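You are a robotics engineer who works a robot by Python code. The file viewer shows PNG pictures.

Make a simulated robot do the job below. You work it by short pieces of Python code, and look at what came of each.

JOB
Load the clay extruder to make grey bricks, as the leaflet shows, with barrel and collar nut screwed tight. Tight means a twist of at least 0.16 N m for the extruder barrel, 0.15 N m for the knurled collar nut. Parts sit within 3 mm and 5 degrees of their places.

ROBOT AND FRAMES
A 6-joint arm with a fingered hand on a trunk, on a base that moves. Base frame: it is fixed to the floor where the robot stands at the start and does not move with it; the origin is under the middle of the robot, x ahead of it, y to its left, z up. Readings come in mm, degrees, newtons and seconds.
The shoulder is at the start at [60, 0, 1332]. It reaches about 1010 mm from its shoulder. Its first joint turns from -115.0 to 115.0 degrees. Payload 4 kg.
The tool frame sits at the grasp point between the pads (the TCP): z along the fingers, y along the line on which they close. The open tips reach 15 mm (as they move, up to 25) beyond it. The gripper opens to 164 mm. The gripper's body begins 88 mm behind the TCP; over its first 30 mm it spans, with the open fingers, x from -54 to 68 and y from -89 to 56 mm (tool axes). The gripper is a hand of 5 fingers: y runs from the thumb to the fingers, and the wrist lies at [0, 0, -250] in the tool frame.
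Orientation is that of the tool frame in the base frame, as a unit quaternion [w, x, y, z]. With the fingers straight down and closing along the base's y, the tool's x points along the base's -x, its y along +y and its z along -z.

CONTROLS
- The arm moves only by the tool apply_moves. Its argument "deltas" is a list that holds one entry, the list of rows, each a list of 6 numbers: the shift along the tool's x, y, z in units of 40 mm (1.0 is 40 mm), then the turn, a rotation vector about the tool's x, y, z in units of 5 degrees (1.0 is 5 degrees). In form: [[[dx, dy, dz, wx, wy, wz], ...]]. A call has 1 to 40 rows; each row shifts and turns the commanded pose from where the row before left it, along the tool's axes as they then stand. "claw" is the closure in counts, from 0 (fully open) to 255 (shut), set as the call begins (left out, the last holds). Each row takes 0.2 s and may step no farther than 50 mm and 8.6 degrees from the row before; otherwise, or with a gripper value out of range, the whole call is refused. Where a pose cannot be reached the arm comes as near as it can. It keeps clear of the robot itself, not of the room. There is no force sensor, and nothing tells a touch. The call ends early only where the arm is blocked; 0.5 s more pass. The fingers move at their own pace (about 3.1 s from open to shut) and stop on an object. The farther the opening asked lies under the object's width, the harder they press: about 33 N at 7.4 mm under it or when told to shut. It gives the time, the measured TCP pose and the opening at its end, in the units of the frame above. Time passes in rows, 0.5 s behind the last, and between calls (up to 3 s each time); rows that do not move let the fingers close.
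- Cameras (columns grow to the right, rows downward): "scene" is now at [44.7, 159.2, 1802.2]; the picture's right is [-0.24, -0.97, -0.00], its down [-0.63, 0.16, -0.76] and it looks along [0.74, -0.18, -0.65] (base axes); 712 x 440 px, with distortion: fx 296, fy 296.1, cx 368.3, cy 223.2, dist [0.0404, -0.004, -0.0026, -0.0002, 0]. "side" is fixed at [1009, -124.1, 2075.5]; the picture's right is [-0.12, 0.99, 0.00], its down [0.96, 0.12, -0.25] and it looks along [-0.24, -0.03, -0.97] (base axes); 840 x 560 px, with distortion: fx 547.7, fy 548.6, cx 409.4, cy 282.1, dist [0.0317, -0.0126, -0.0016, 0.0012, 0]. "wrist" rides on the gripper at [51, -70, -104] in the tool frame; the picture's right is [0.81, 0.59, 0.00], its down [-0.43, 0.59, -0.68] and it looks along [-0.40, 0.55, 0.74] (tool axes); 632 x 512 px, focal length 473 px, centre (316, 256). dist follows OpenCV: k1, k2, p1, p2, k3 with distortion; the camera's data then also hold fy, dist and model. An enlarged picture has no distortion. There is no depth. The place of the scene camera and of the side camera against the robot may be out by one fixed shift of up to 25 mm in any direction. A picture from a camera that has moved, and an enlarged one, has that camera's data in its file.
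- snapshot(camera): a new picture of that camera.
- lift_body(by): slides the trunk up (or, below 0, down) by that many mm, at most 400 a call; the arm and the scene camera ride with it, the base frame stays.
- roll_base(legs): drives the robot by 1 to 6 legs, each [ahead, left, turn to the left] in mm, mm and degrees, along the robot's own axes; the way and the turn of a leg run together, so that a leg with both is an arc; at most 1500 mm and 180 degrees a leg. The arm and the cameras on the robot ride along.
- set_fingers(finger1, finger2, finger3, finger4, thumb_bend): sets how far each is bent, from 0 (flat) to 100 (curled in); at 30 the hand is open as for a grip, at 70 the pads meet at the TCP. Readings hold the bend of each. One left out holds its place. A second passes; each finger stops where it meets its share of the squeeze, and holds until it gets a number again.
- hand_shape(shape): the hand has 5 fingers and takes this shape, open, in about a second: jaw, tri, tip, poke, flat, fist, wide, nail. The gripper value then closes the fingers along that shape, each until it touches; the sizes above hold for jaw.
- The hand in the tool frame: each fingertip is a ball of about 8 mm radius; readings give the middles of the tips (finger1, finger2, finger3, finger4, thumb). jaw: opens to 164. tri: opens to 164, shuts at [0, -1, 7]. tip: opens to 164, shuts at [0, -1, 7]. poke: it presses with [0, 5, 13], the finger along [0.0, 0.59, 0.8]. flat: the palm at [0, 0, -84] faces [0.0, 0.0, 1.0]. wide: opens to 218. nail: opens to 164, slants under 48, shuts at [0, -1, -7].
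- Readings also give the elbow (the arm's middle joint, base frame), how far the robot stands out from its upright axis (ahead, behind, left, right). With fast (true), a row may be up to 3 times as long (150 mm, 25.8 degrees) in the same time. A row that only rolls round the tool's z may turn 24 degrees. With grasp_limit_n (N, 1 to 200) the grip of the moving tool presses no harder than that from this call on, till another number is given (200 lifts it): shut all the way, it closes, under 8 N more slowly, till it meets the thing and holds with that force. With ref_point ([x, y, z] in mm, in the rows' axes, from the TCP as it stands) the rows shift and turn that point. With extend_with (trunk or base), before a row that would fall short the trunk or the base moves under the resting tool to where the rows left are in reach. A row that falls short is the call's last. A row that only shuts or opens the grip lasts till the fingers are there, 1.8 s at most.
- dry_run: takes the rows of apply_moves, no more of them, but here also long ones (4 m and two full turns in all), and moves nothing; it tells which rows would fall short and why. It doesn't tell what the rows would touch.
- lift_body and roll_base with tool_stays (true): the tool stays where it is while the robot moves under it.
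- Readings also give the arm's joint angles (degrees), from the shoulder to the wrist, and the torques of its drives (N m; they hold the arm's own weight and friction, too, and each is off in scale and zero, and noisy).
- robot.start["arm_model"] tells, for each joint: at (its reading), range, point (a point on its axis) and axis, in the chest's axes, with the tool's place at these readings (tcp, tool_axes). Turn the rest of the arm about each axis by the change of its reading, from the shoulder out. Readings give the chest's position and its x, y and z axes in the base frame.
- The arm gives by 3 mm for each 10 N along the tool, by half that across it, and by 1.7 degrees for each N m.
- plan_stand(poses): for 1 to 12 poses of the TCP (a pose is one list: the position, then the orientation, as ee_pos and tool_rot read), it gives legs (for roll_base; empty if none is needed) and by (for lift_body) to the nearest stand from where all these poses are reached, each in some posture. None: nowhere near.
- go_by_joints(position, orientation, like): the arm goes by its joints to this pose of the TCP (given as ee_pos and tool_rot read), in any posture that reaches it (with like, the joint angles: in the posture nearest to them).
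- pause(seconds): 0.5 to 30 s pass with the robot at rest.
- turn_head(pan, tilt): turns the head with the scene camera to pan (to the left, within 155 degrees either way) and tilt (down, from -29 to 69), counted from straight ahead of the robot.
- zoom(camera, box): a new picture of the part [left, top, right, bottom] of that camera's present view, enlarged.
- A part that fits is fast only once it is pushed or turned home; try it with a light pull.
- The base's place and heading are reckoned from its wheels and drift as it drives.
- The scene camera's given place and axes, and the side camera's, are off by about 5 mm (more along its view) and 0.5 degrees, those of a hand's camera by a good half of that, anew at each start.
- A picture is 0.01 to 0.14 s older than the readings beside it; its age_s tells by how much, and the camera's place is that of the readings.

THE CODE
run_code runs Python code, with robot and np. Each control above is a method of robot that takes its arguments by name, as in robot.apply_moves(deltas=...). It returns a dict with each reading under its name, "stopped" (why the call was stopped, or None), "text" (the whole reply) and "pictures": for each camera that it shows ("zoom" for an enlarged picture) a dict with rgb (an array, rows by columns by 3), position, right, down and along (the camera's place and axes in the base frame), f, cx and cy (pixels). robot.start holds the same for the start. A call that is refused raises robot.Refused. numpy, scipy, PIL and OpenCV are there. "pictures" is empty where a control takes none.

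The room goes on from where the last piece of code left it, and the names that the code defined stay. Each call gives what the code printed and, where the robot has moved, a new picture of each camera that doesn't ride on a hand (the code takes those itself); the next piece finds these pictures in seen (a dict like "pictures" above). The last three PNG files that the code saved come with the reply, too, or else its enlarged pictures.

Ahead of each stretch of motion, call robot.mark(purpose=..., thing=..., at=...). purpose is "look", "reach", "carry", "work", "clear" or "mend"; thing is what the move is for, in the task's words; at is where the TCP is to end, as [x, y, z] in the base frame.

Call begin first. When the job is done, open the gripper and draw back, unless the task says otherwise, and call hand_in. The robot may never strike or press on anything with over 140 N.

Request:
begin()

```text
The code runs in /workdir/runs/start0.
time_s: 0.0
ee_pos: [350.0, -343.7, 1119.7]
tool_rot: [0.0, 0.001, 1.0, -0.001]
finger_gap: 164.2
shape: jaw
bend: [30.0, 30.0, 30.0, 30.0, 30.0]
fingertips: [[84.5, -28.2, 6.7], [53.4, 73.3, 6.6], [-53.2, 72.8, 6.8], [-84.7, -28.4, 7.1], [0.7, -90.2, 6.8]]
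joint angles: [49.8, 19.5, 0.0, 119.7, 0.0, 40.8, -139.8]
joint torques: [0.53, -23.17, -0.42, -6.1, 0.03, -0.08, -0.03]
elbow: [159.5, -119.4, 1653.8]
trunk travel left (down, up): [-860.0, 130.0]
robot x, y, heading: [0.6, 0.1, -0.1]
stands out: [447.0, 308.0, 308.0, 442.0]
chest position: [2.1, -0.4, 1331.8]
chest axes: [[1.0, 0.0, -0.0007], [0.0, 1.0, 0.0004], [0.0007, -0.0004, 1.0]]
head pan, tilt: [-13.9, 40.4]
at 0 s; pictures: scene, side
```

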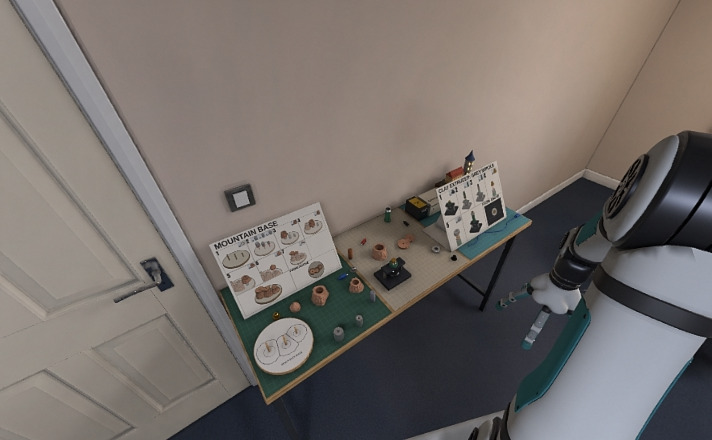

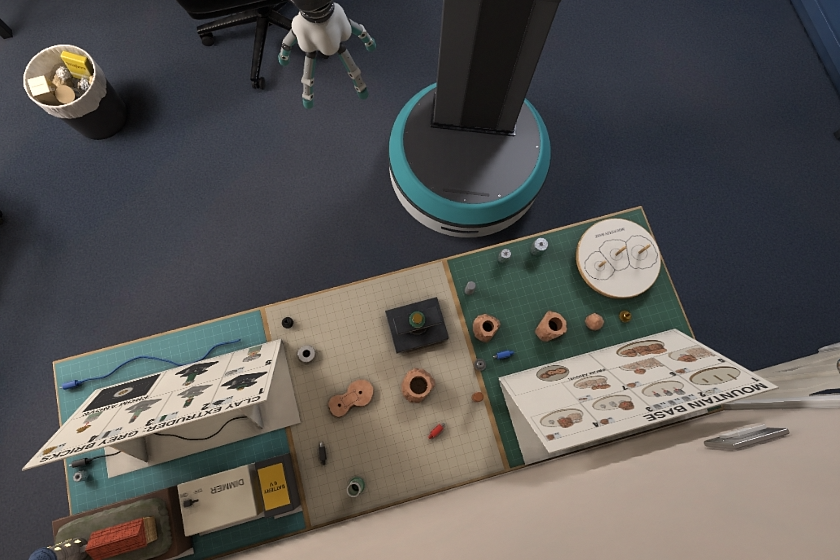

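```python
print(robot.start.keys())
for k,v in robot.start.items():
    if k not in('pictures','text'): print(k,v)
from PIL import Image
def save(p,name,scale=1):
    im=Image.fromarray(np.asarray(p['rgb']).astype(np.uint8))
    if scale!=1: im=im.resize((int(im.width*scale),int(im.height*scale)),Image.LANCZOS)
    im.save(name)
r=robot.zoom(camera='scene',box=[425,155,525,255]); save(r['pictures']['zoom'],'a.png')
print({k:v for k,v in r['pictures']['zoom'].items() if k!='rgb'}, r['pictures']['zoom']['rgb'].shape)
r=robot.zoom(camera='scene',box=[330,195,470,310]); save(r['pictures']['zoom'],'b.png')
r=robot.zoom(camera='side',box=[260,260,530,510]); save(r['pictures']['zoom'],'c.png')
```

```text
dict_keys(['stopped', 'text', 'time_s', 'ee_pos', 'tool_rot', 'finger_gap', 'shape', 'bend', 'fingertips', 'joint angles', 'joint torques', 'elbow', 'trunk travel left (down, up)', 'robot x, y, heading', 'stands out', 'chest position', 'chest axes', 'head pan, tilt', 'pictures', 'arm_model'])
stopped None
time_s 0.0
ee_pos [350.0, -343.7, 1119.7]
tool_rot [0.0, 0.001, 1.0, -0.001]
finger_gap 164.2
shape jaw
bend [30.0, 30.0, 30.0, 30.0, 30.0]
fingertips [[84.5, -28.2, 6.7], [53.4, 73.3, 6.6], [-53.2, 72.8, 6.8], [-84.7, -28.4, 7.1], [0.7, -90.2, 6.8]]
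joint angles [49.8, 19.5, 0.0, 119.7, 0.0, 40.8, -139.8]
joint torques [0.53, -23.17, -0.42, -6.1, 0.03, -0.08, -0.03]
elbow [159.5, -119.4, 1653.8]
trunk travel left (down, up) [-860.0, 130.0]
robot x, y, heading [0.6, 0.1, -0.1]
stands out [447.0, 308.0, 308.0, 442.0]
chest position [2.1, -0.4, 1331.8]
chest axes [[1.0, 0.0, -0.0007], [0.0, 1.0, 0.0004], [0.0007, -0.0004, 1.0]]
head pan, tilt [-13.9, 40.4]
arm_model {'at': [49.83, 19.51, 0.0, 119.68, -0.01, 40.81, -139.83], 'range': [[-112.0, 112.0], [-18.0, 155.0], [0.0, 0.0], [2.0, 147.0], [-164.0, 164.0], [-81.0, 81.0], [-172.0, 172.0]], 'point': [[59.1, 0.5, -99.6], [59.1, 0.5, 0.4], [81.8, -26.5, 100.2], [158.5, -117.4, 320.0], [232.1, -204.6, 247.6], [348.2, -342.0, 39.7], [348.2, -342.0, -30.3]], 'axis': [[0.0007, -0.0004, -1.0], [0.7642, 0.645, 0.0003], [0.0, 0.0, 0.0], [0.7642, 0.645, 0.0003], [0.4221, -0.4997, -0.7563], [0.7641, 0.6451, 0.0002], [0.0006, -0.0004, -1.0]], 'slides': [False, False, False, False, False, False, False], 'tcp': [348.3, -342.1, -210.3], 'tool_axes': [[-1.0, 0.0, -0.0006], [0.0, 1.0, -0.0004], [0.0006, -0.0004, -1.0]]}
{'position': array([  44.7,  159.2, 1802.2]), 'right': array([-2.397e-01, -9.708e-01, -2.000e-04]), 'down': array([-0.6297,  0.1557, -0.7611]), 'along': array([ 0.7389, -0.1823, -0.6487]), 'f': 1315.0, 'cx': -114.0, 'cy': 301.2, 'age_s': 0.038} (443, 712, 3)
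at 0 s; pictures: a.png, b.png, c.png
```

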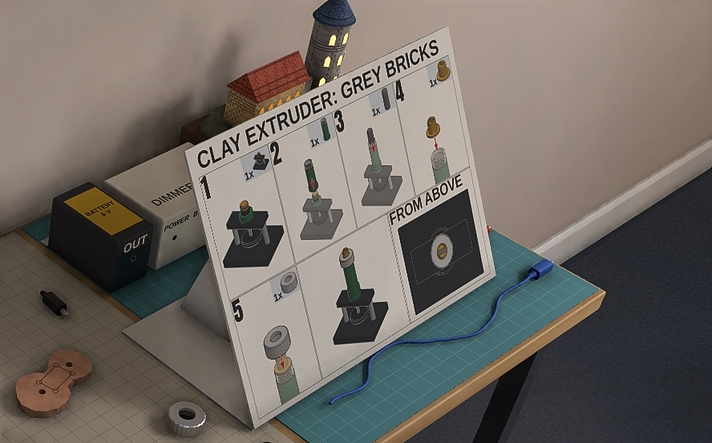

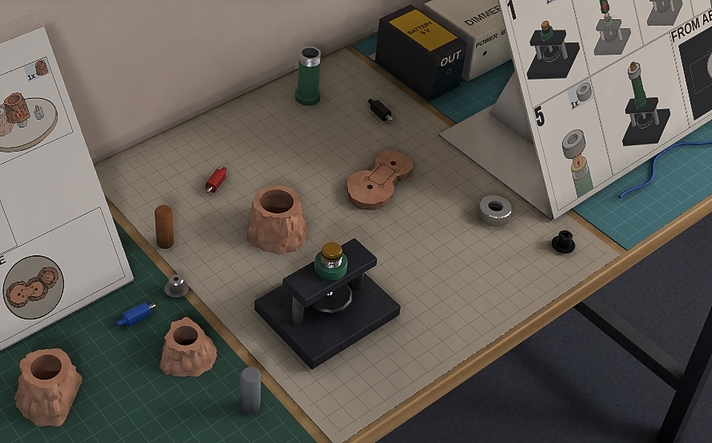

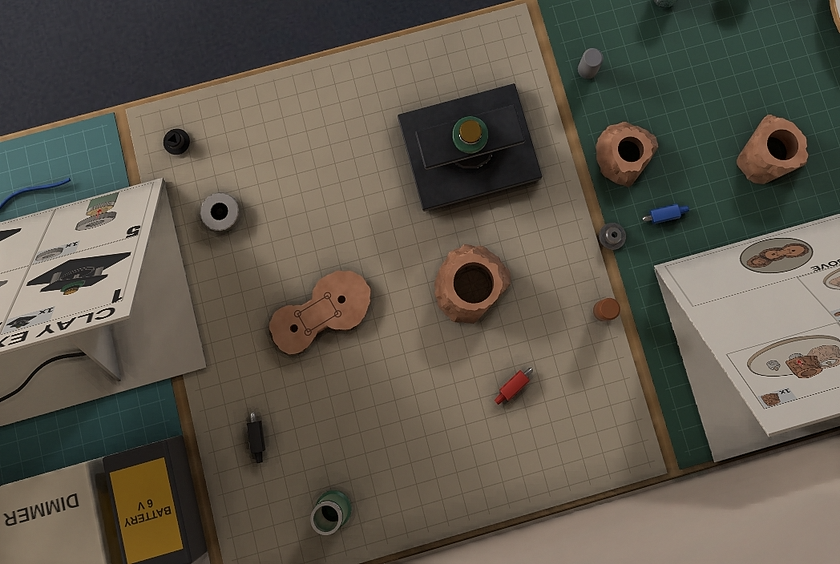

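```python
def zs(cam,box,name,scale=1.6):
    r=robot.zoom(camera=cam,box=box); p=r['pictures']['zoom']; save(p,name,scale); return p
zs('scene',[435,178,475,218],'a.png',2)
zs('scene',[462,162,502,202],'b.png',2)
zs('scene',[442,205,492,252],'c.png',2)
```

```text
at 0 s; pictures: a.png, b.png, c.png
```

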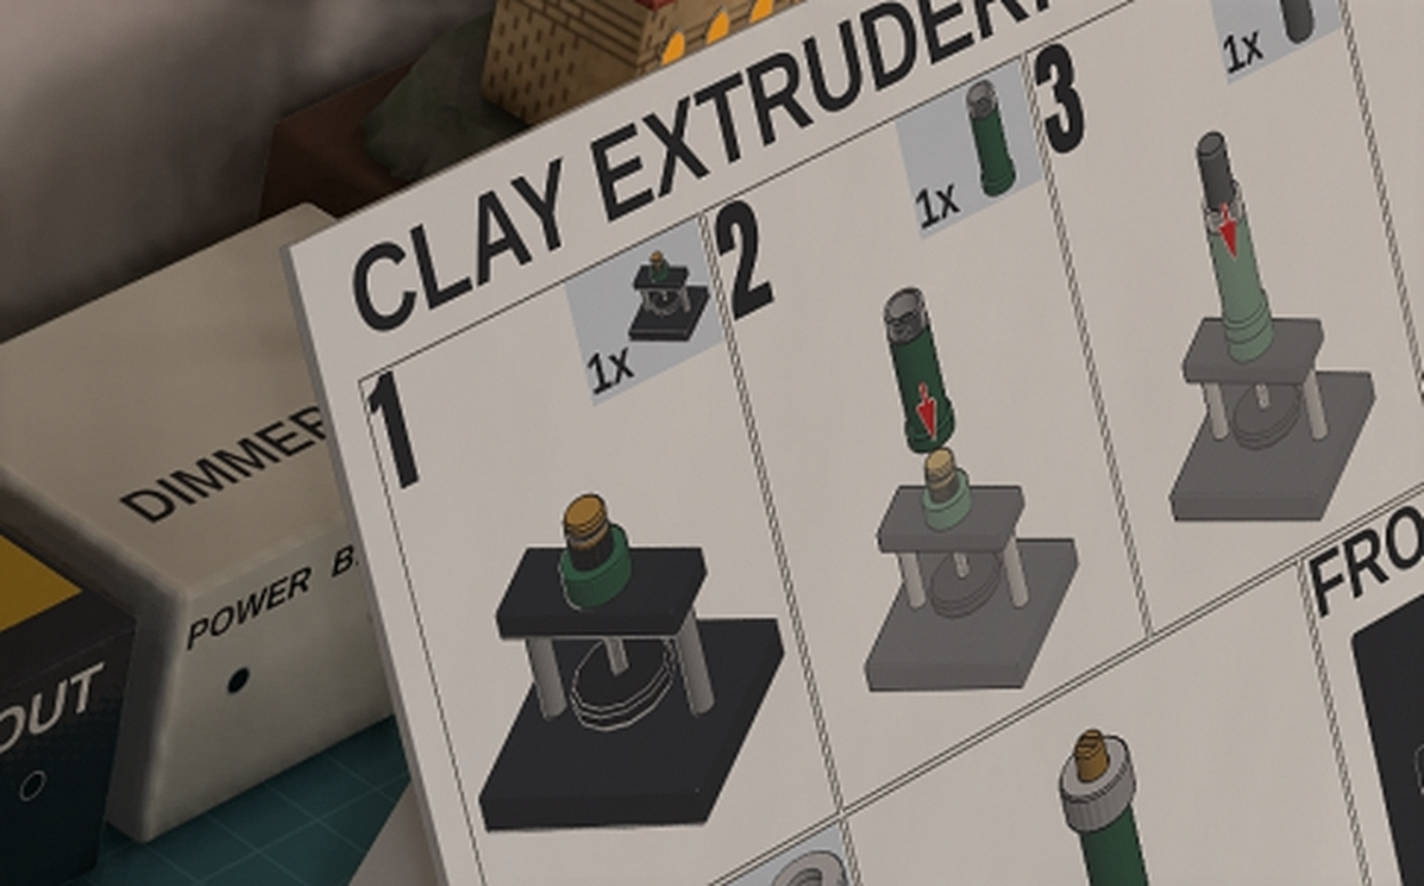

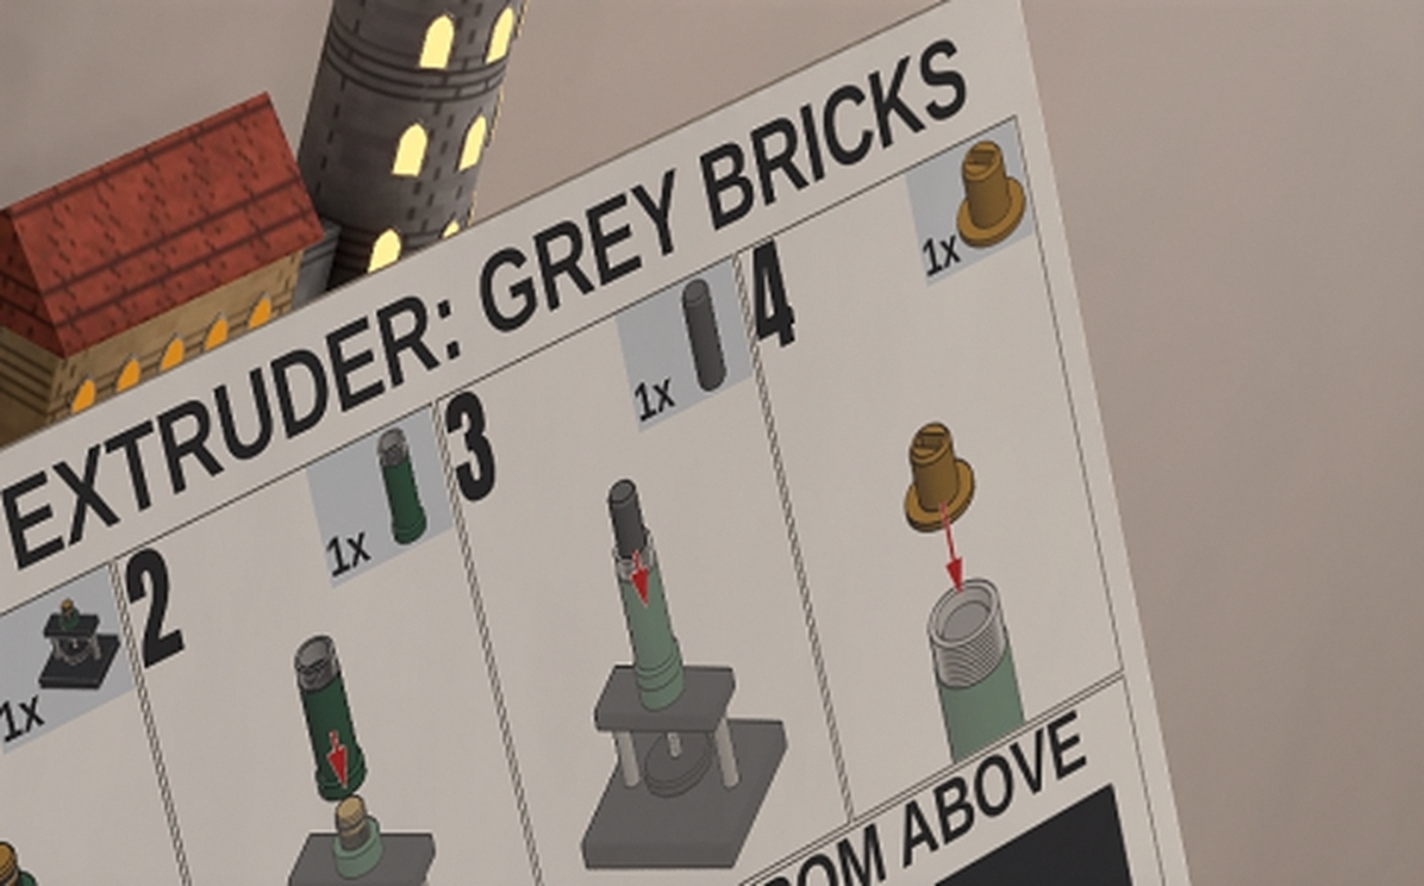

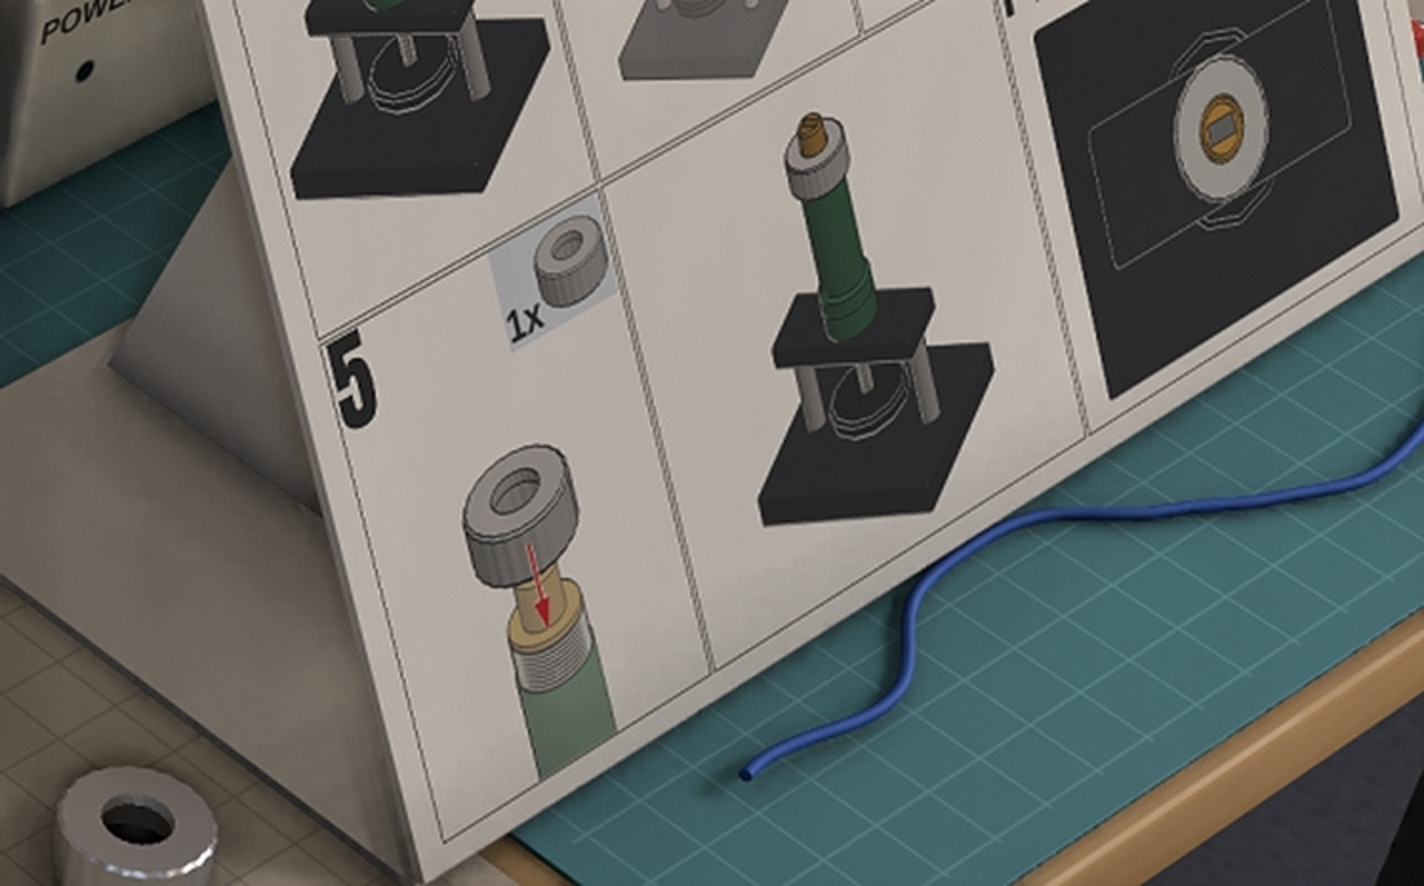

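```python
zs('side',[450,225,570,305],'a.png',1.5)
zs('side',[570,285,660,345],'b.png',1.5)
zs('scene',[255,270,385,350],'c.png',1.8)
```

```text
at 0 s; pictures: a.png, b.png, c.png
```

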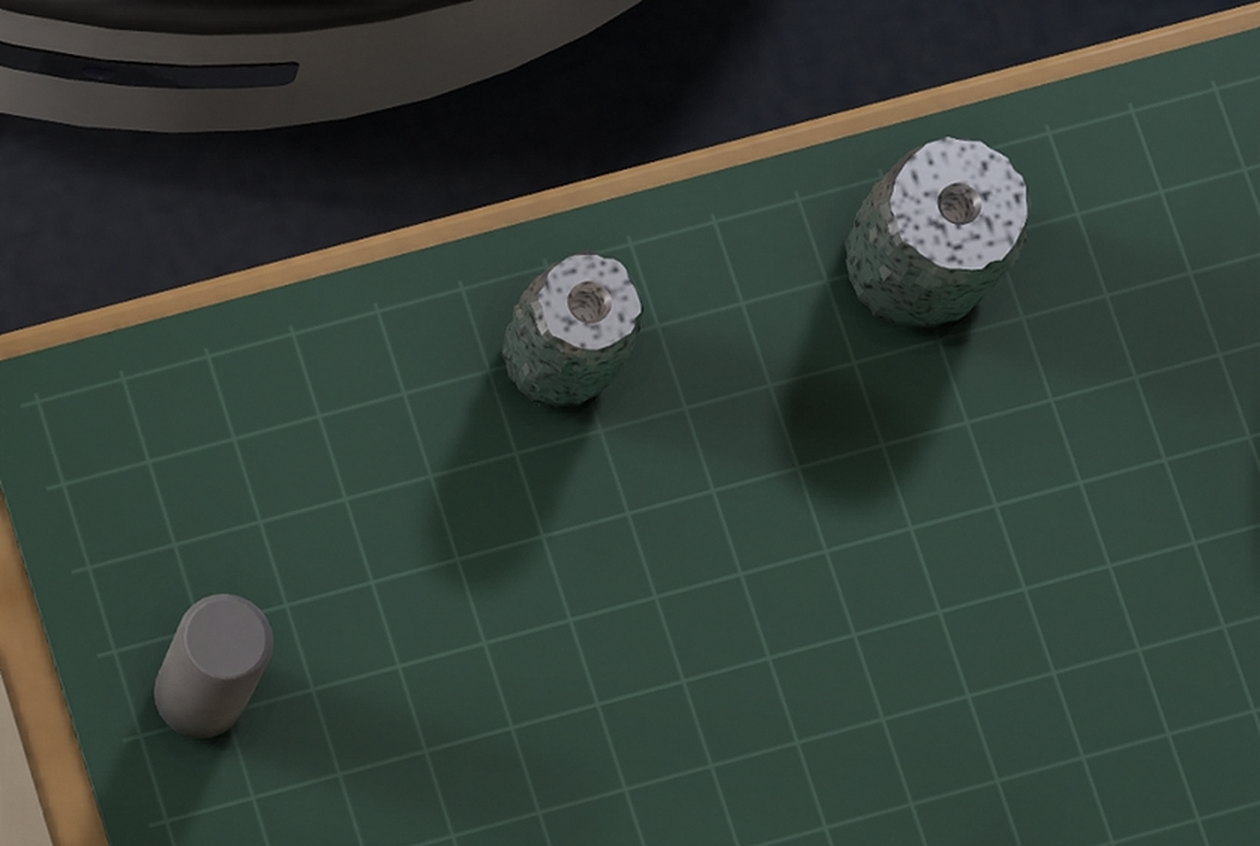

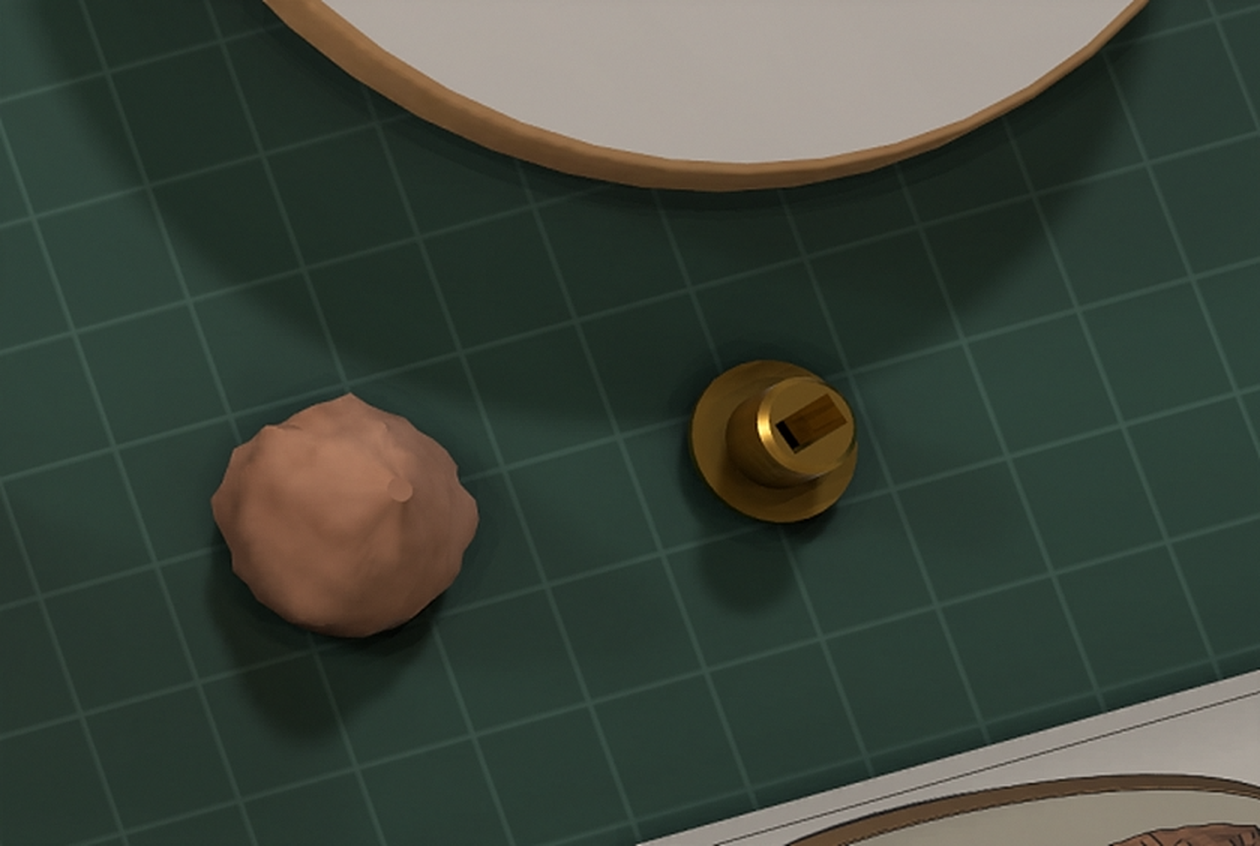

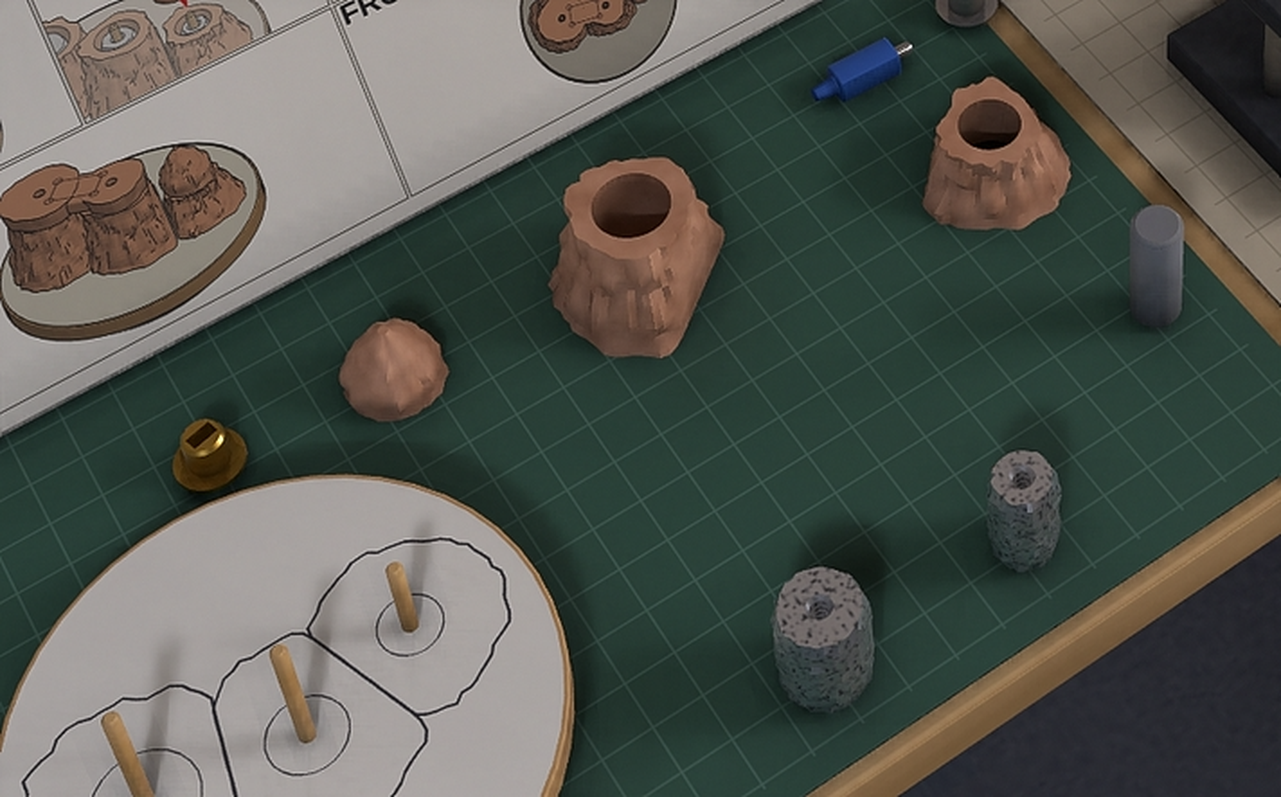

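```python
Z={}
Z['side_stand']=zs('side',[375,290,460,360],'a.png',1.5)
Z['sc_stand']=zs('scene',[368,250,418,295],'b.png',1.8)
Z['sc_lf']=zs('scene',[478,192,512,232],'c.png',1.8)
```

```text
at 0 s; pictures: a.png, b.png, c.png
```

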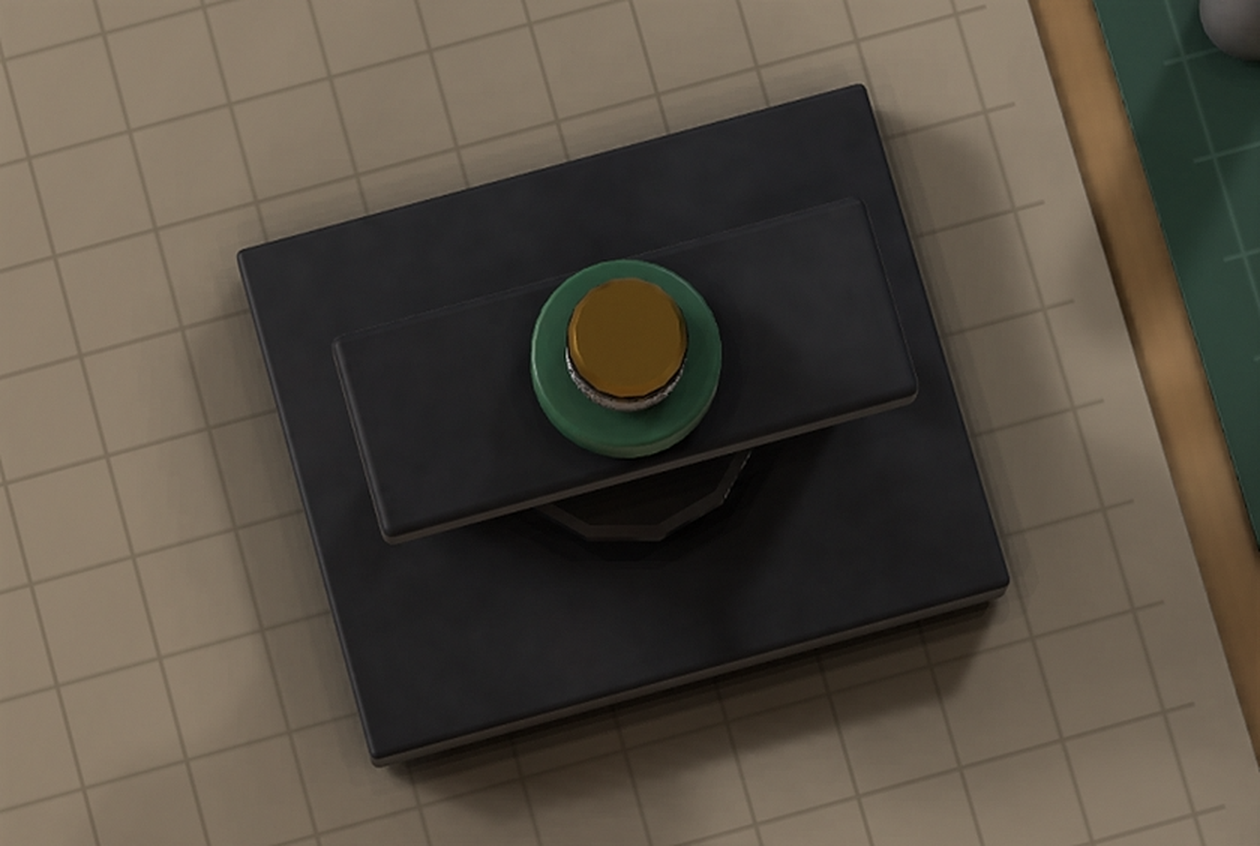

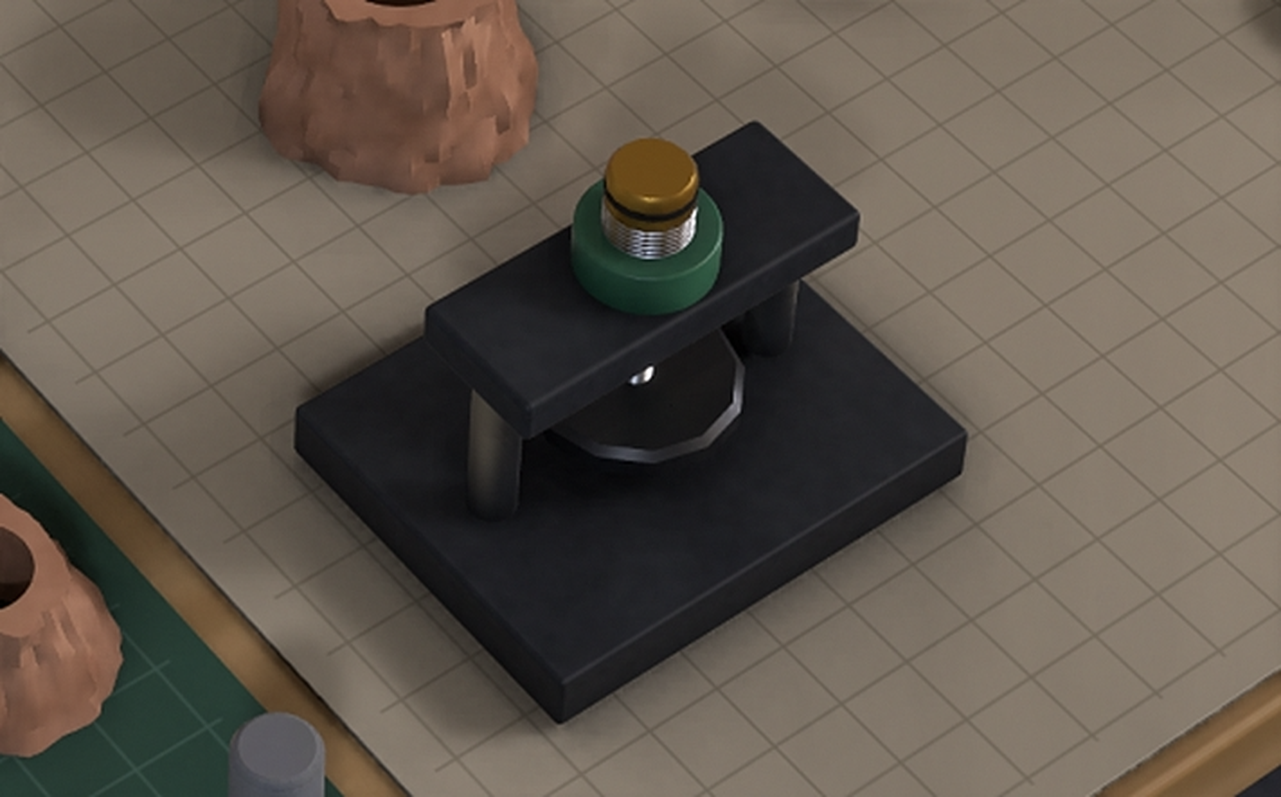

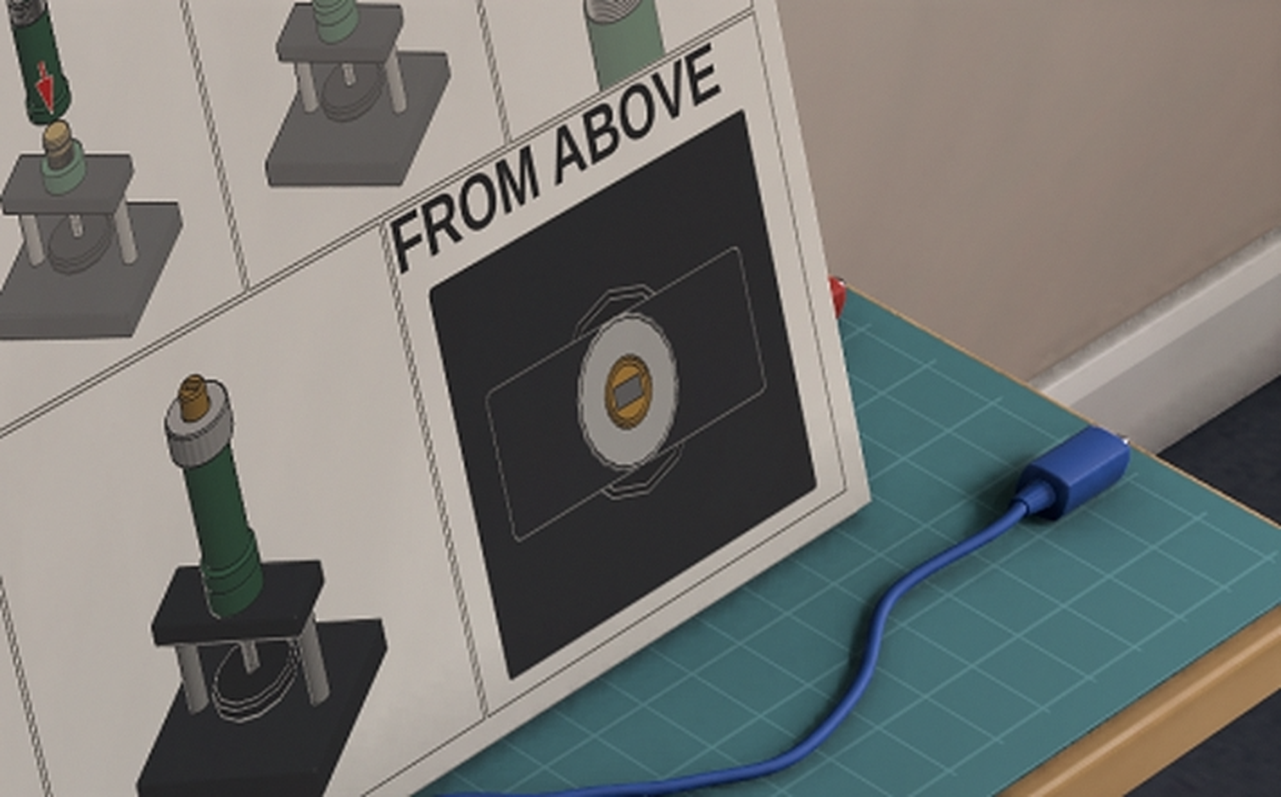

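```python
Z['side_barrel']=zs('side',[326,465,386,505],'a.png',1.2)
Z['sc_barrel']=zs('scene',[372,198,404,228],'b.png',1.5)
Z['side_nut']=zs('side',[270,312,345,372],'c.png',1.2)
```

```text
at 0 s; pictures: a.png, b.png, c.png
```

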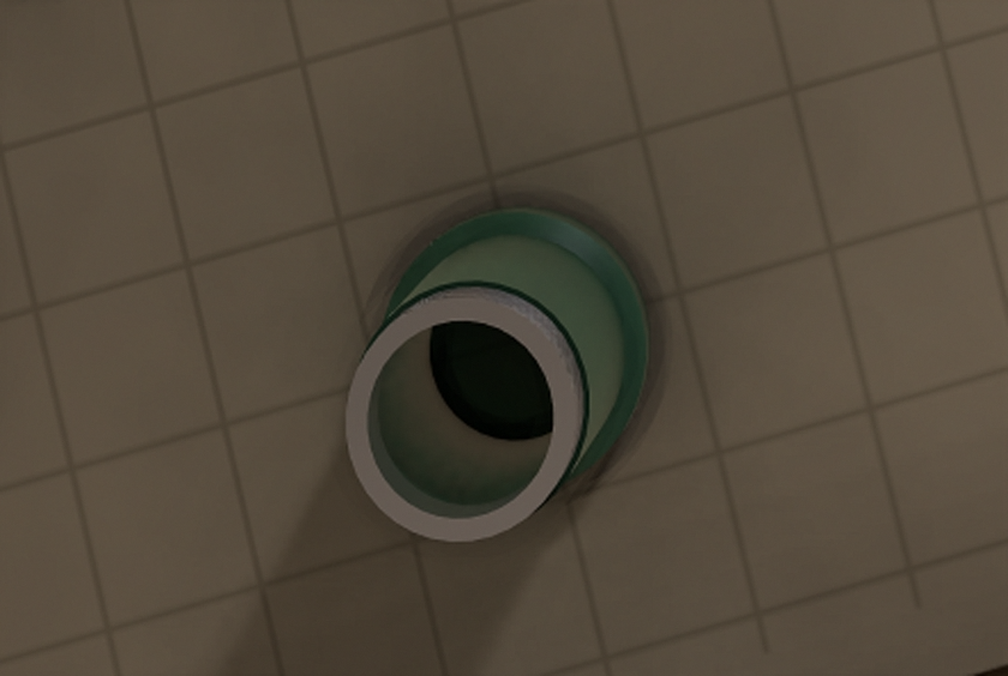

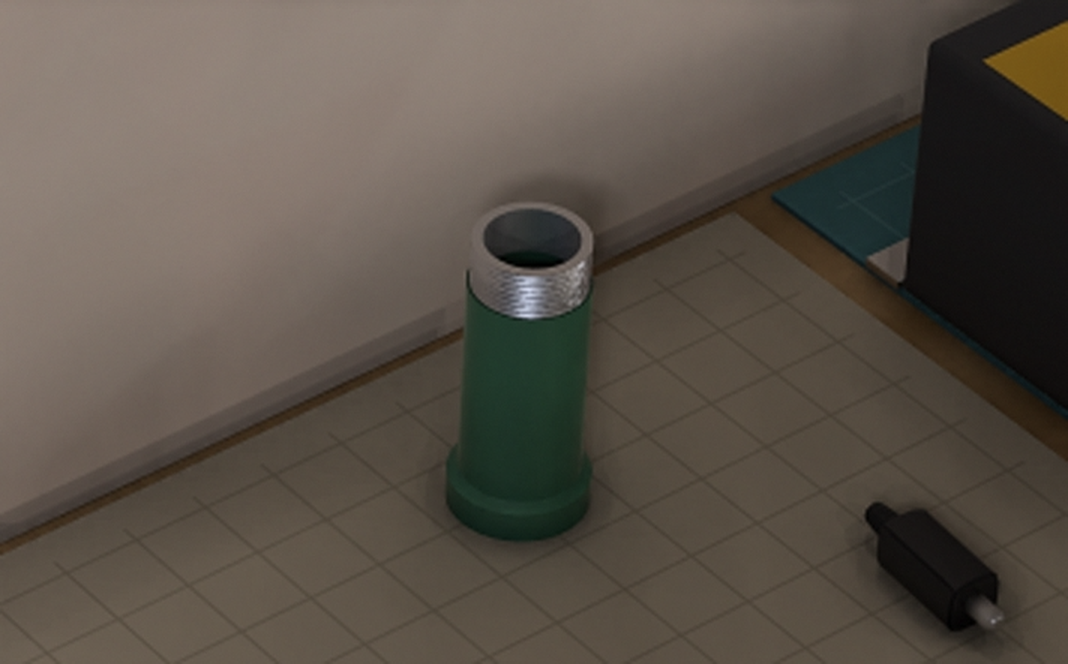

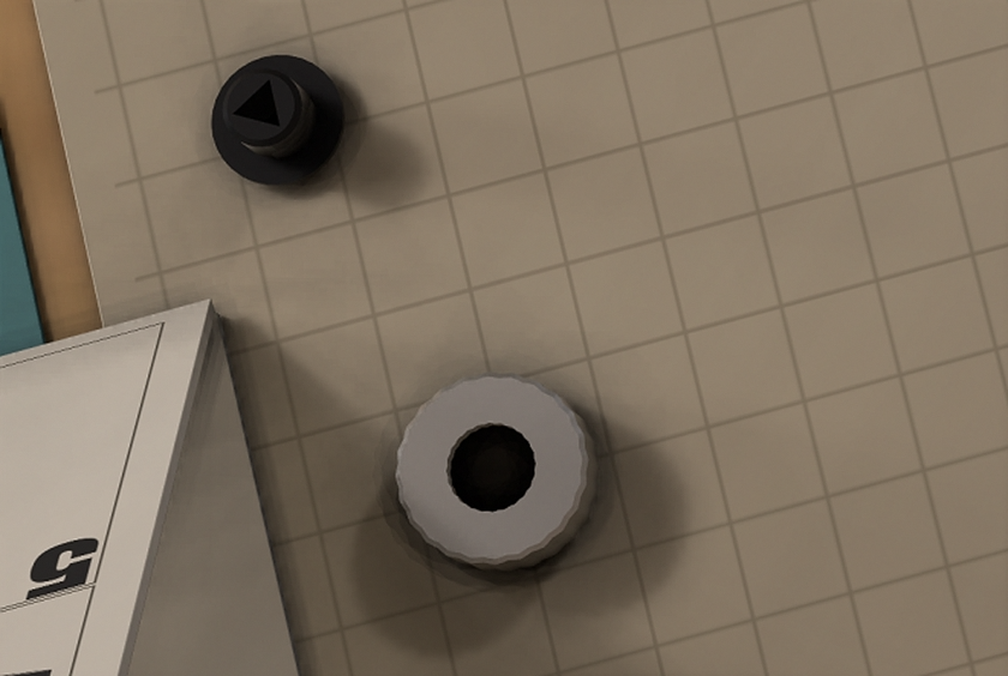

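```python
Z['sc_nut']=zs('scene',[424,238,464,268],'a.png',1.5)
Z['sc_hand']=zs('scene',[490,275,590,360],'b.png',1.5)
Z['side_hand']=zs('side',[265,10,390,115],'c.png',1.5)
```

```text
at 0 s; pictures: a.png, b.png, c.png
```

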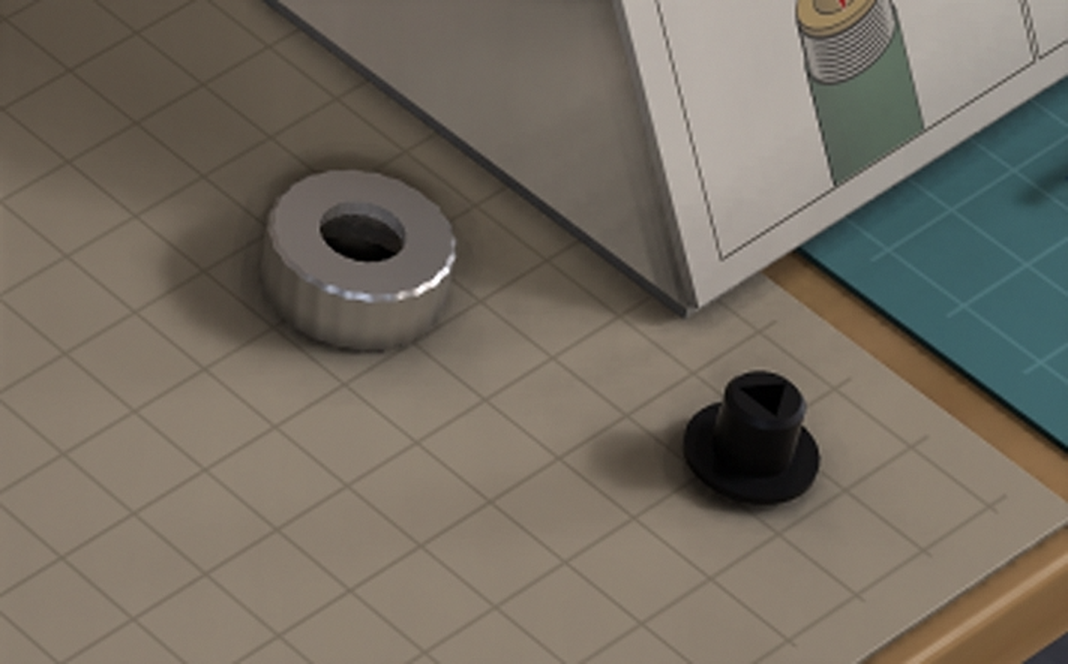

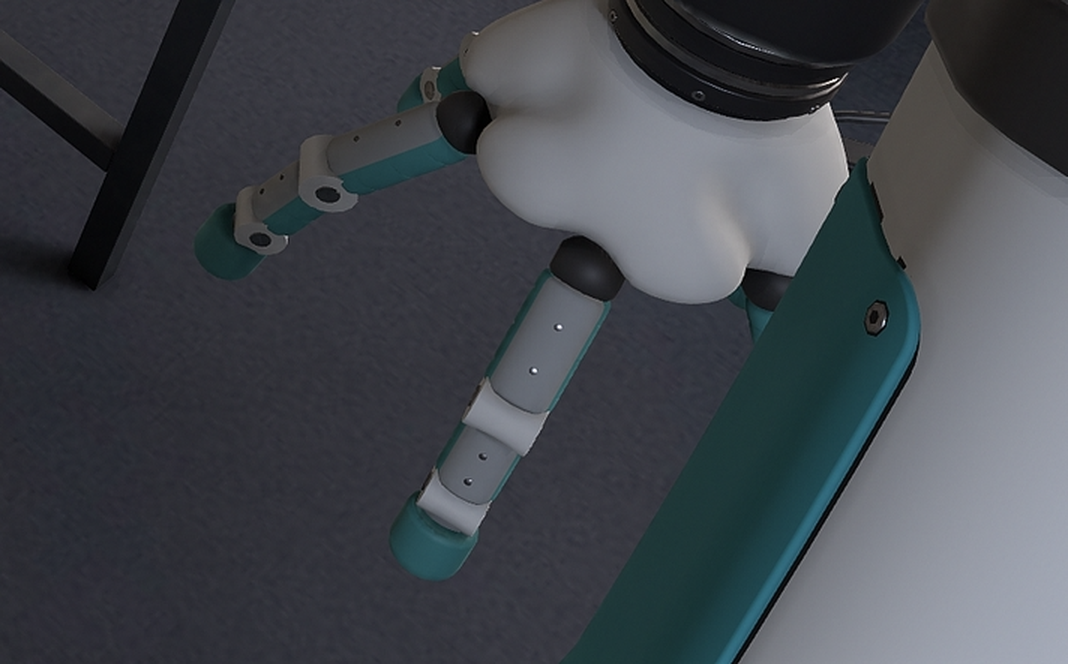

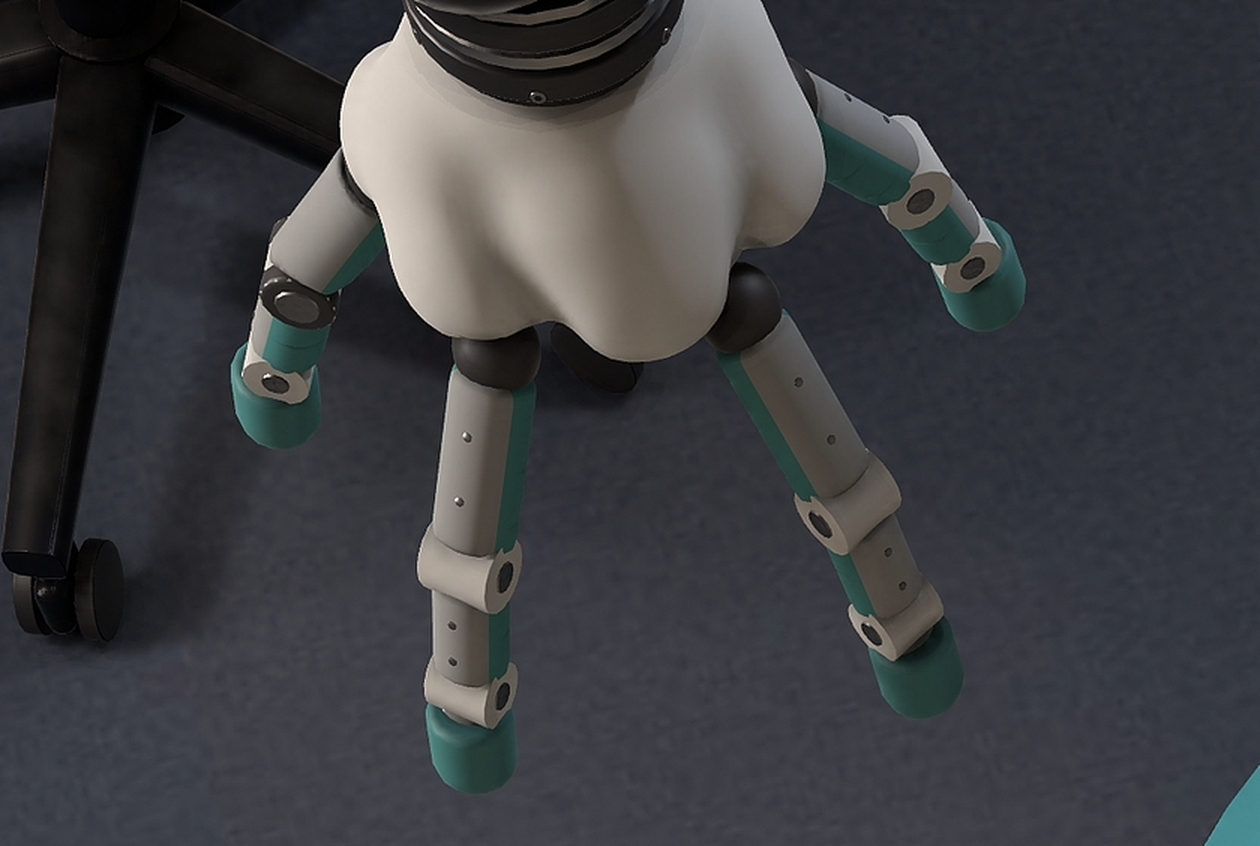

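```python
Z['sc_die']=zs('scene',[262,305,292,327],'a.png',1.5)
Z['sc_clay']=zs('scene',[358,285,388,307],'b.png',1.5)
r=robot.snapshot(camera='wrist'); save(r['pictures']['wrist'],'c.png',1.5)
print({k:v for k,v in r['pictures']['wrist'].items() if k!='rgb'})
print({k:v for k,v in robot.start['pictures']['scene'].items() if k!='rgb'})
print({k:v for k,v in robot.start['pictures']['side'].items() if k!='rgb'})
```

```text
{'position': array([ 300. , -412.6, 1224. ]), 'right': array([-0.8095,  0.5871, -0.0014]), 'down': array([0.4306, 0.5956, 0.6781]), 'along': array([ 0.3989,  0.5483, -0.735 ]), 'f': 472.7, 'cx': 316.0, 'cy': 256.0, 'age_s': 0.025}
{'position': array([  44.7,  159.2, 1802.2]), 'right': array([-2.397e-01, -9.708e-01, -2.000e-04]), 'down': array([-0.6297,  0.1557, -0.7611]), 'along': array([ 0.7389, -0.1823, -0.6487]), 'f': 296.0, 'cx': 368.3, 'cy': 223.2, 'fy': 296.1, 'dist': array([ 0.0404, -0.004 , -0.0026, -0.0002,  0.    ]), 'model': 'radial', 'age_s': 0.038}
{'position': array([1009. , -124.1, 2075.5]), 'right': array([-0.1231,  0.9924,  0.    ]), 'down': array([ 0.9621,  0.1194, -0.2453]), 'along': array([-0.2434, -0.0302, -0.9694]), 'f': 547.7, 'cx': 409.4, 'cy': 282.1, 'fy': 548.6, 'dist': array([ 0.0317, -0.0126, -0.0016,  0.0012,  0.    ]), 'model': 'radial', 'age_s': 0.033}
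at 0 s; pictures: a.png, b.png, c.png
```

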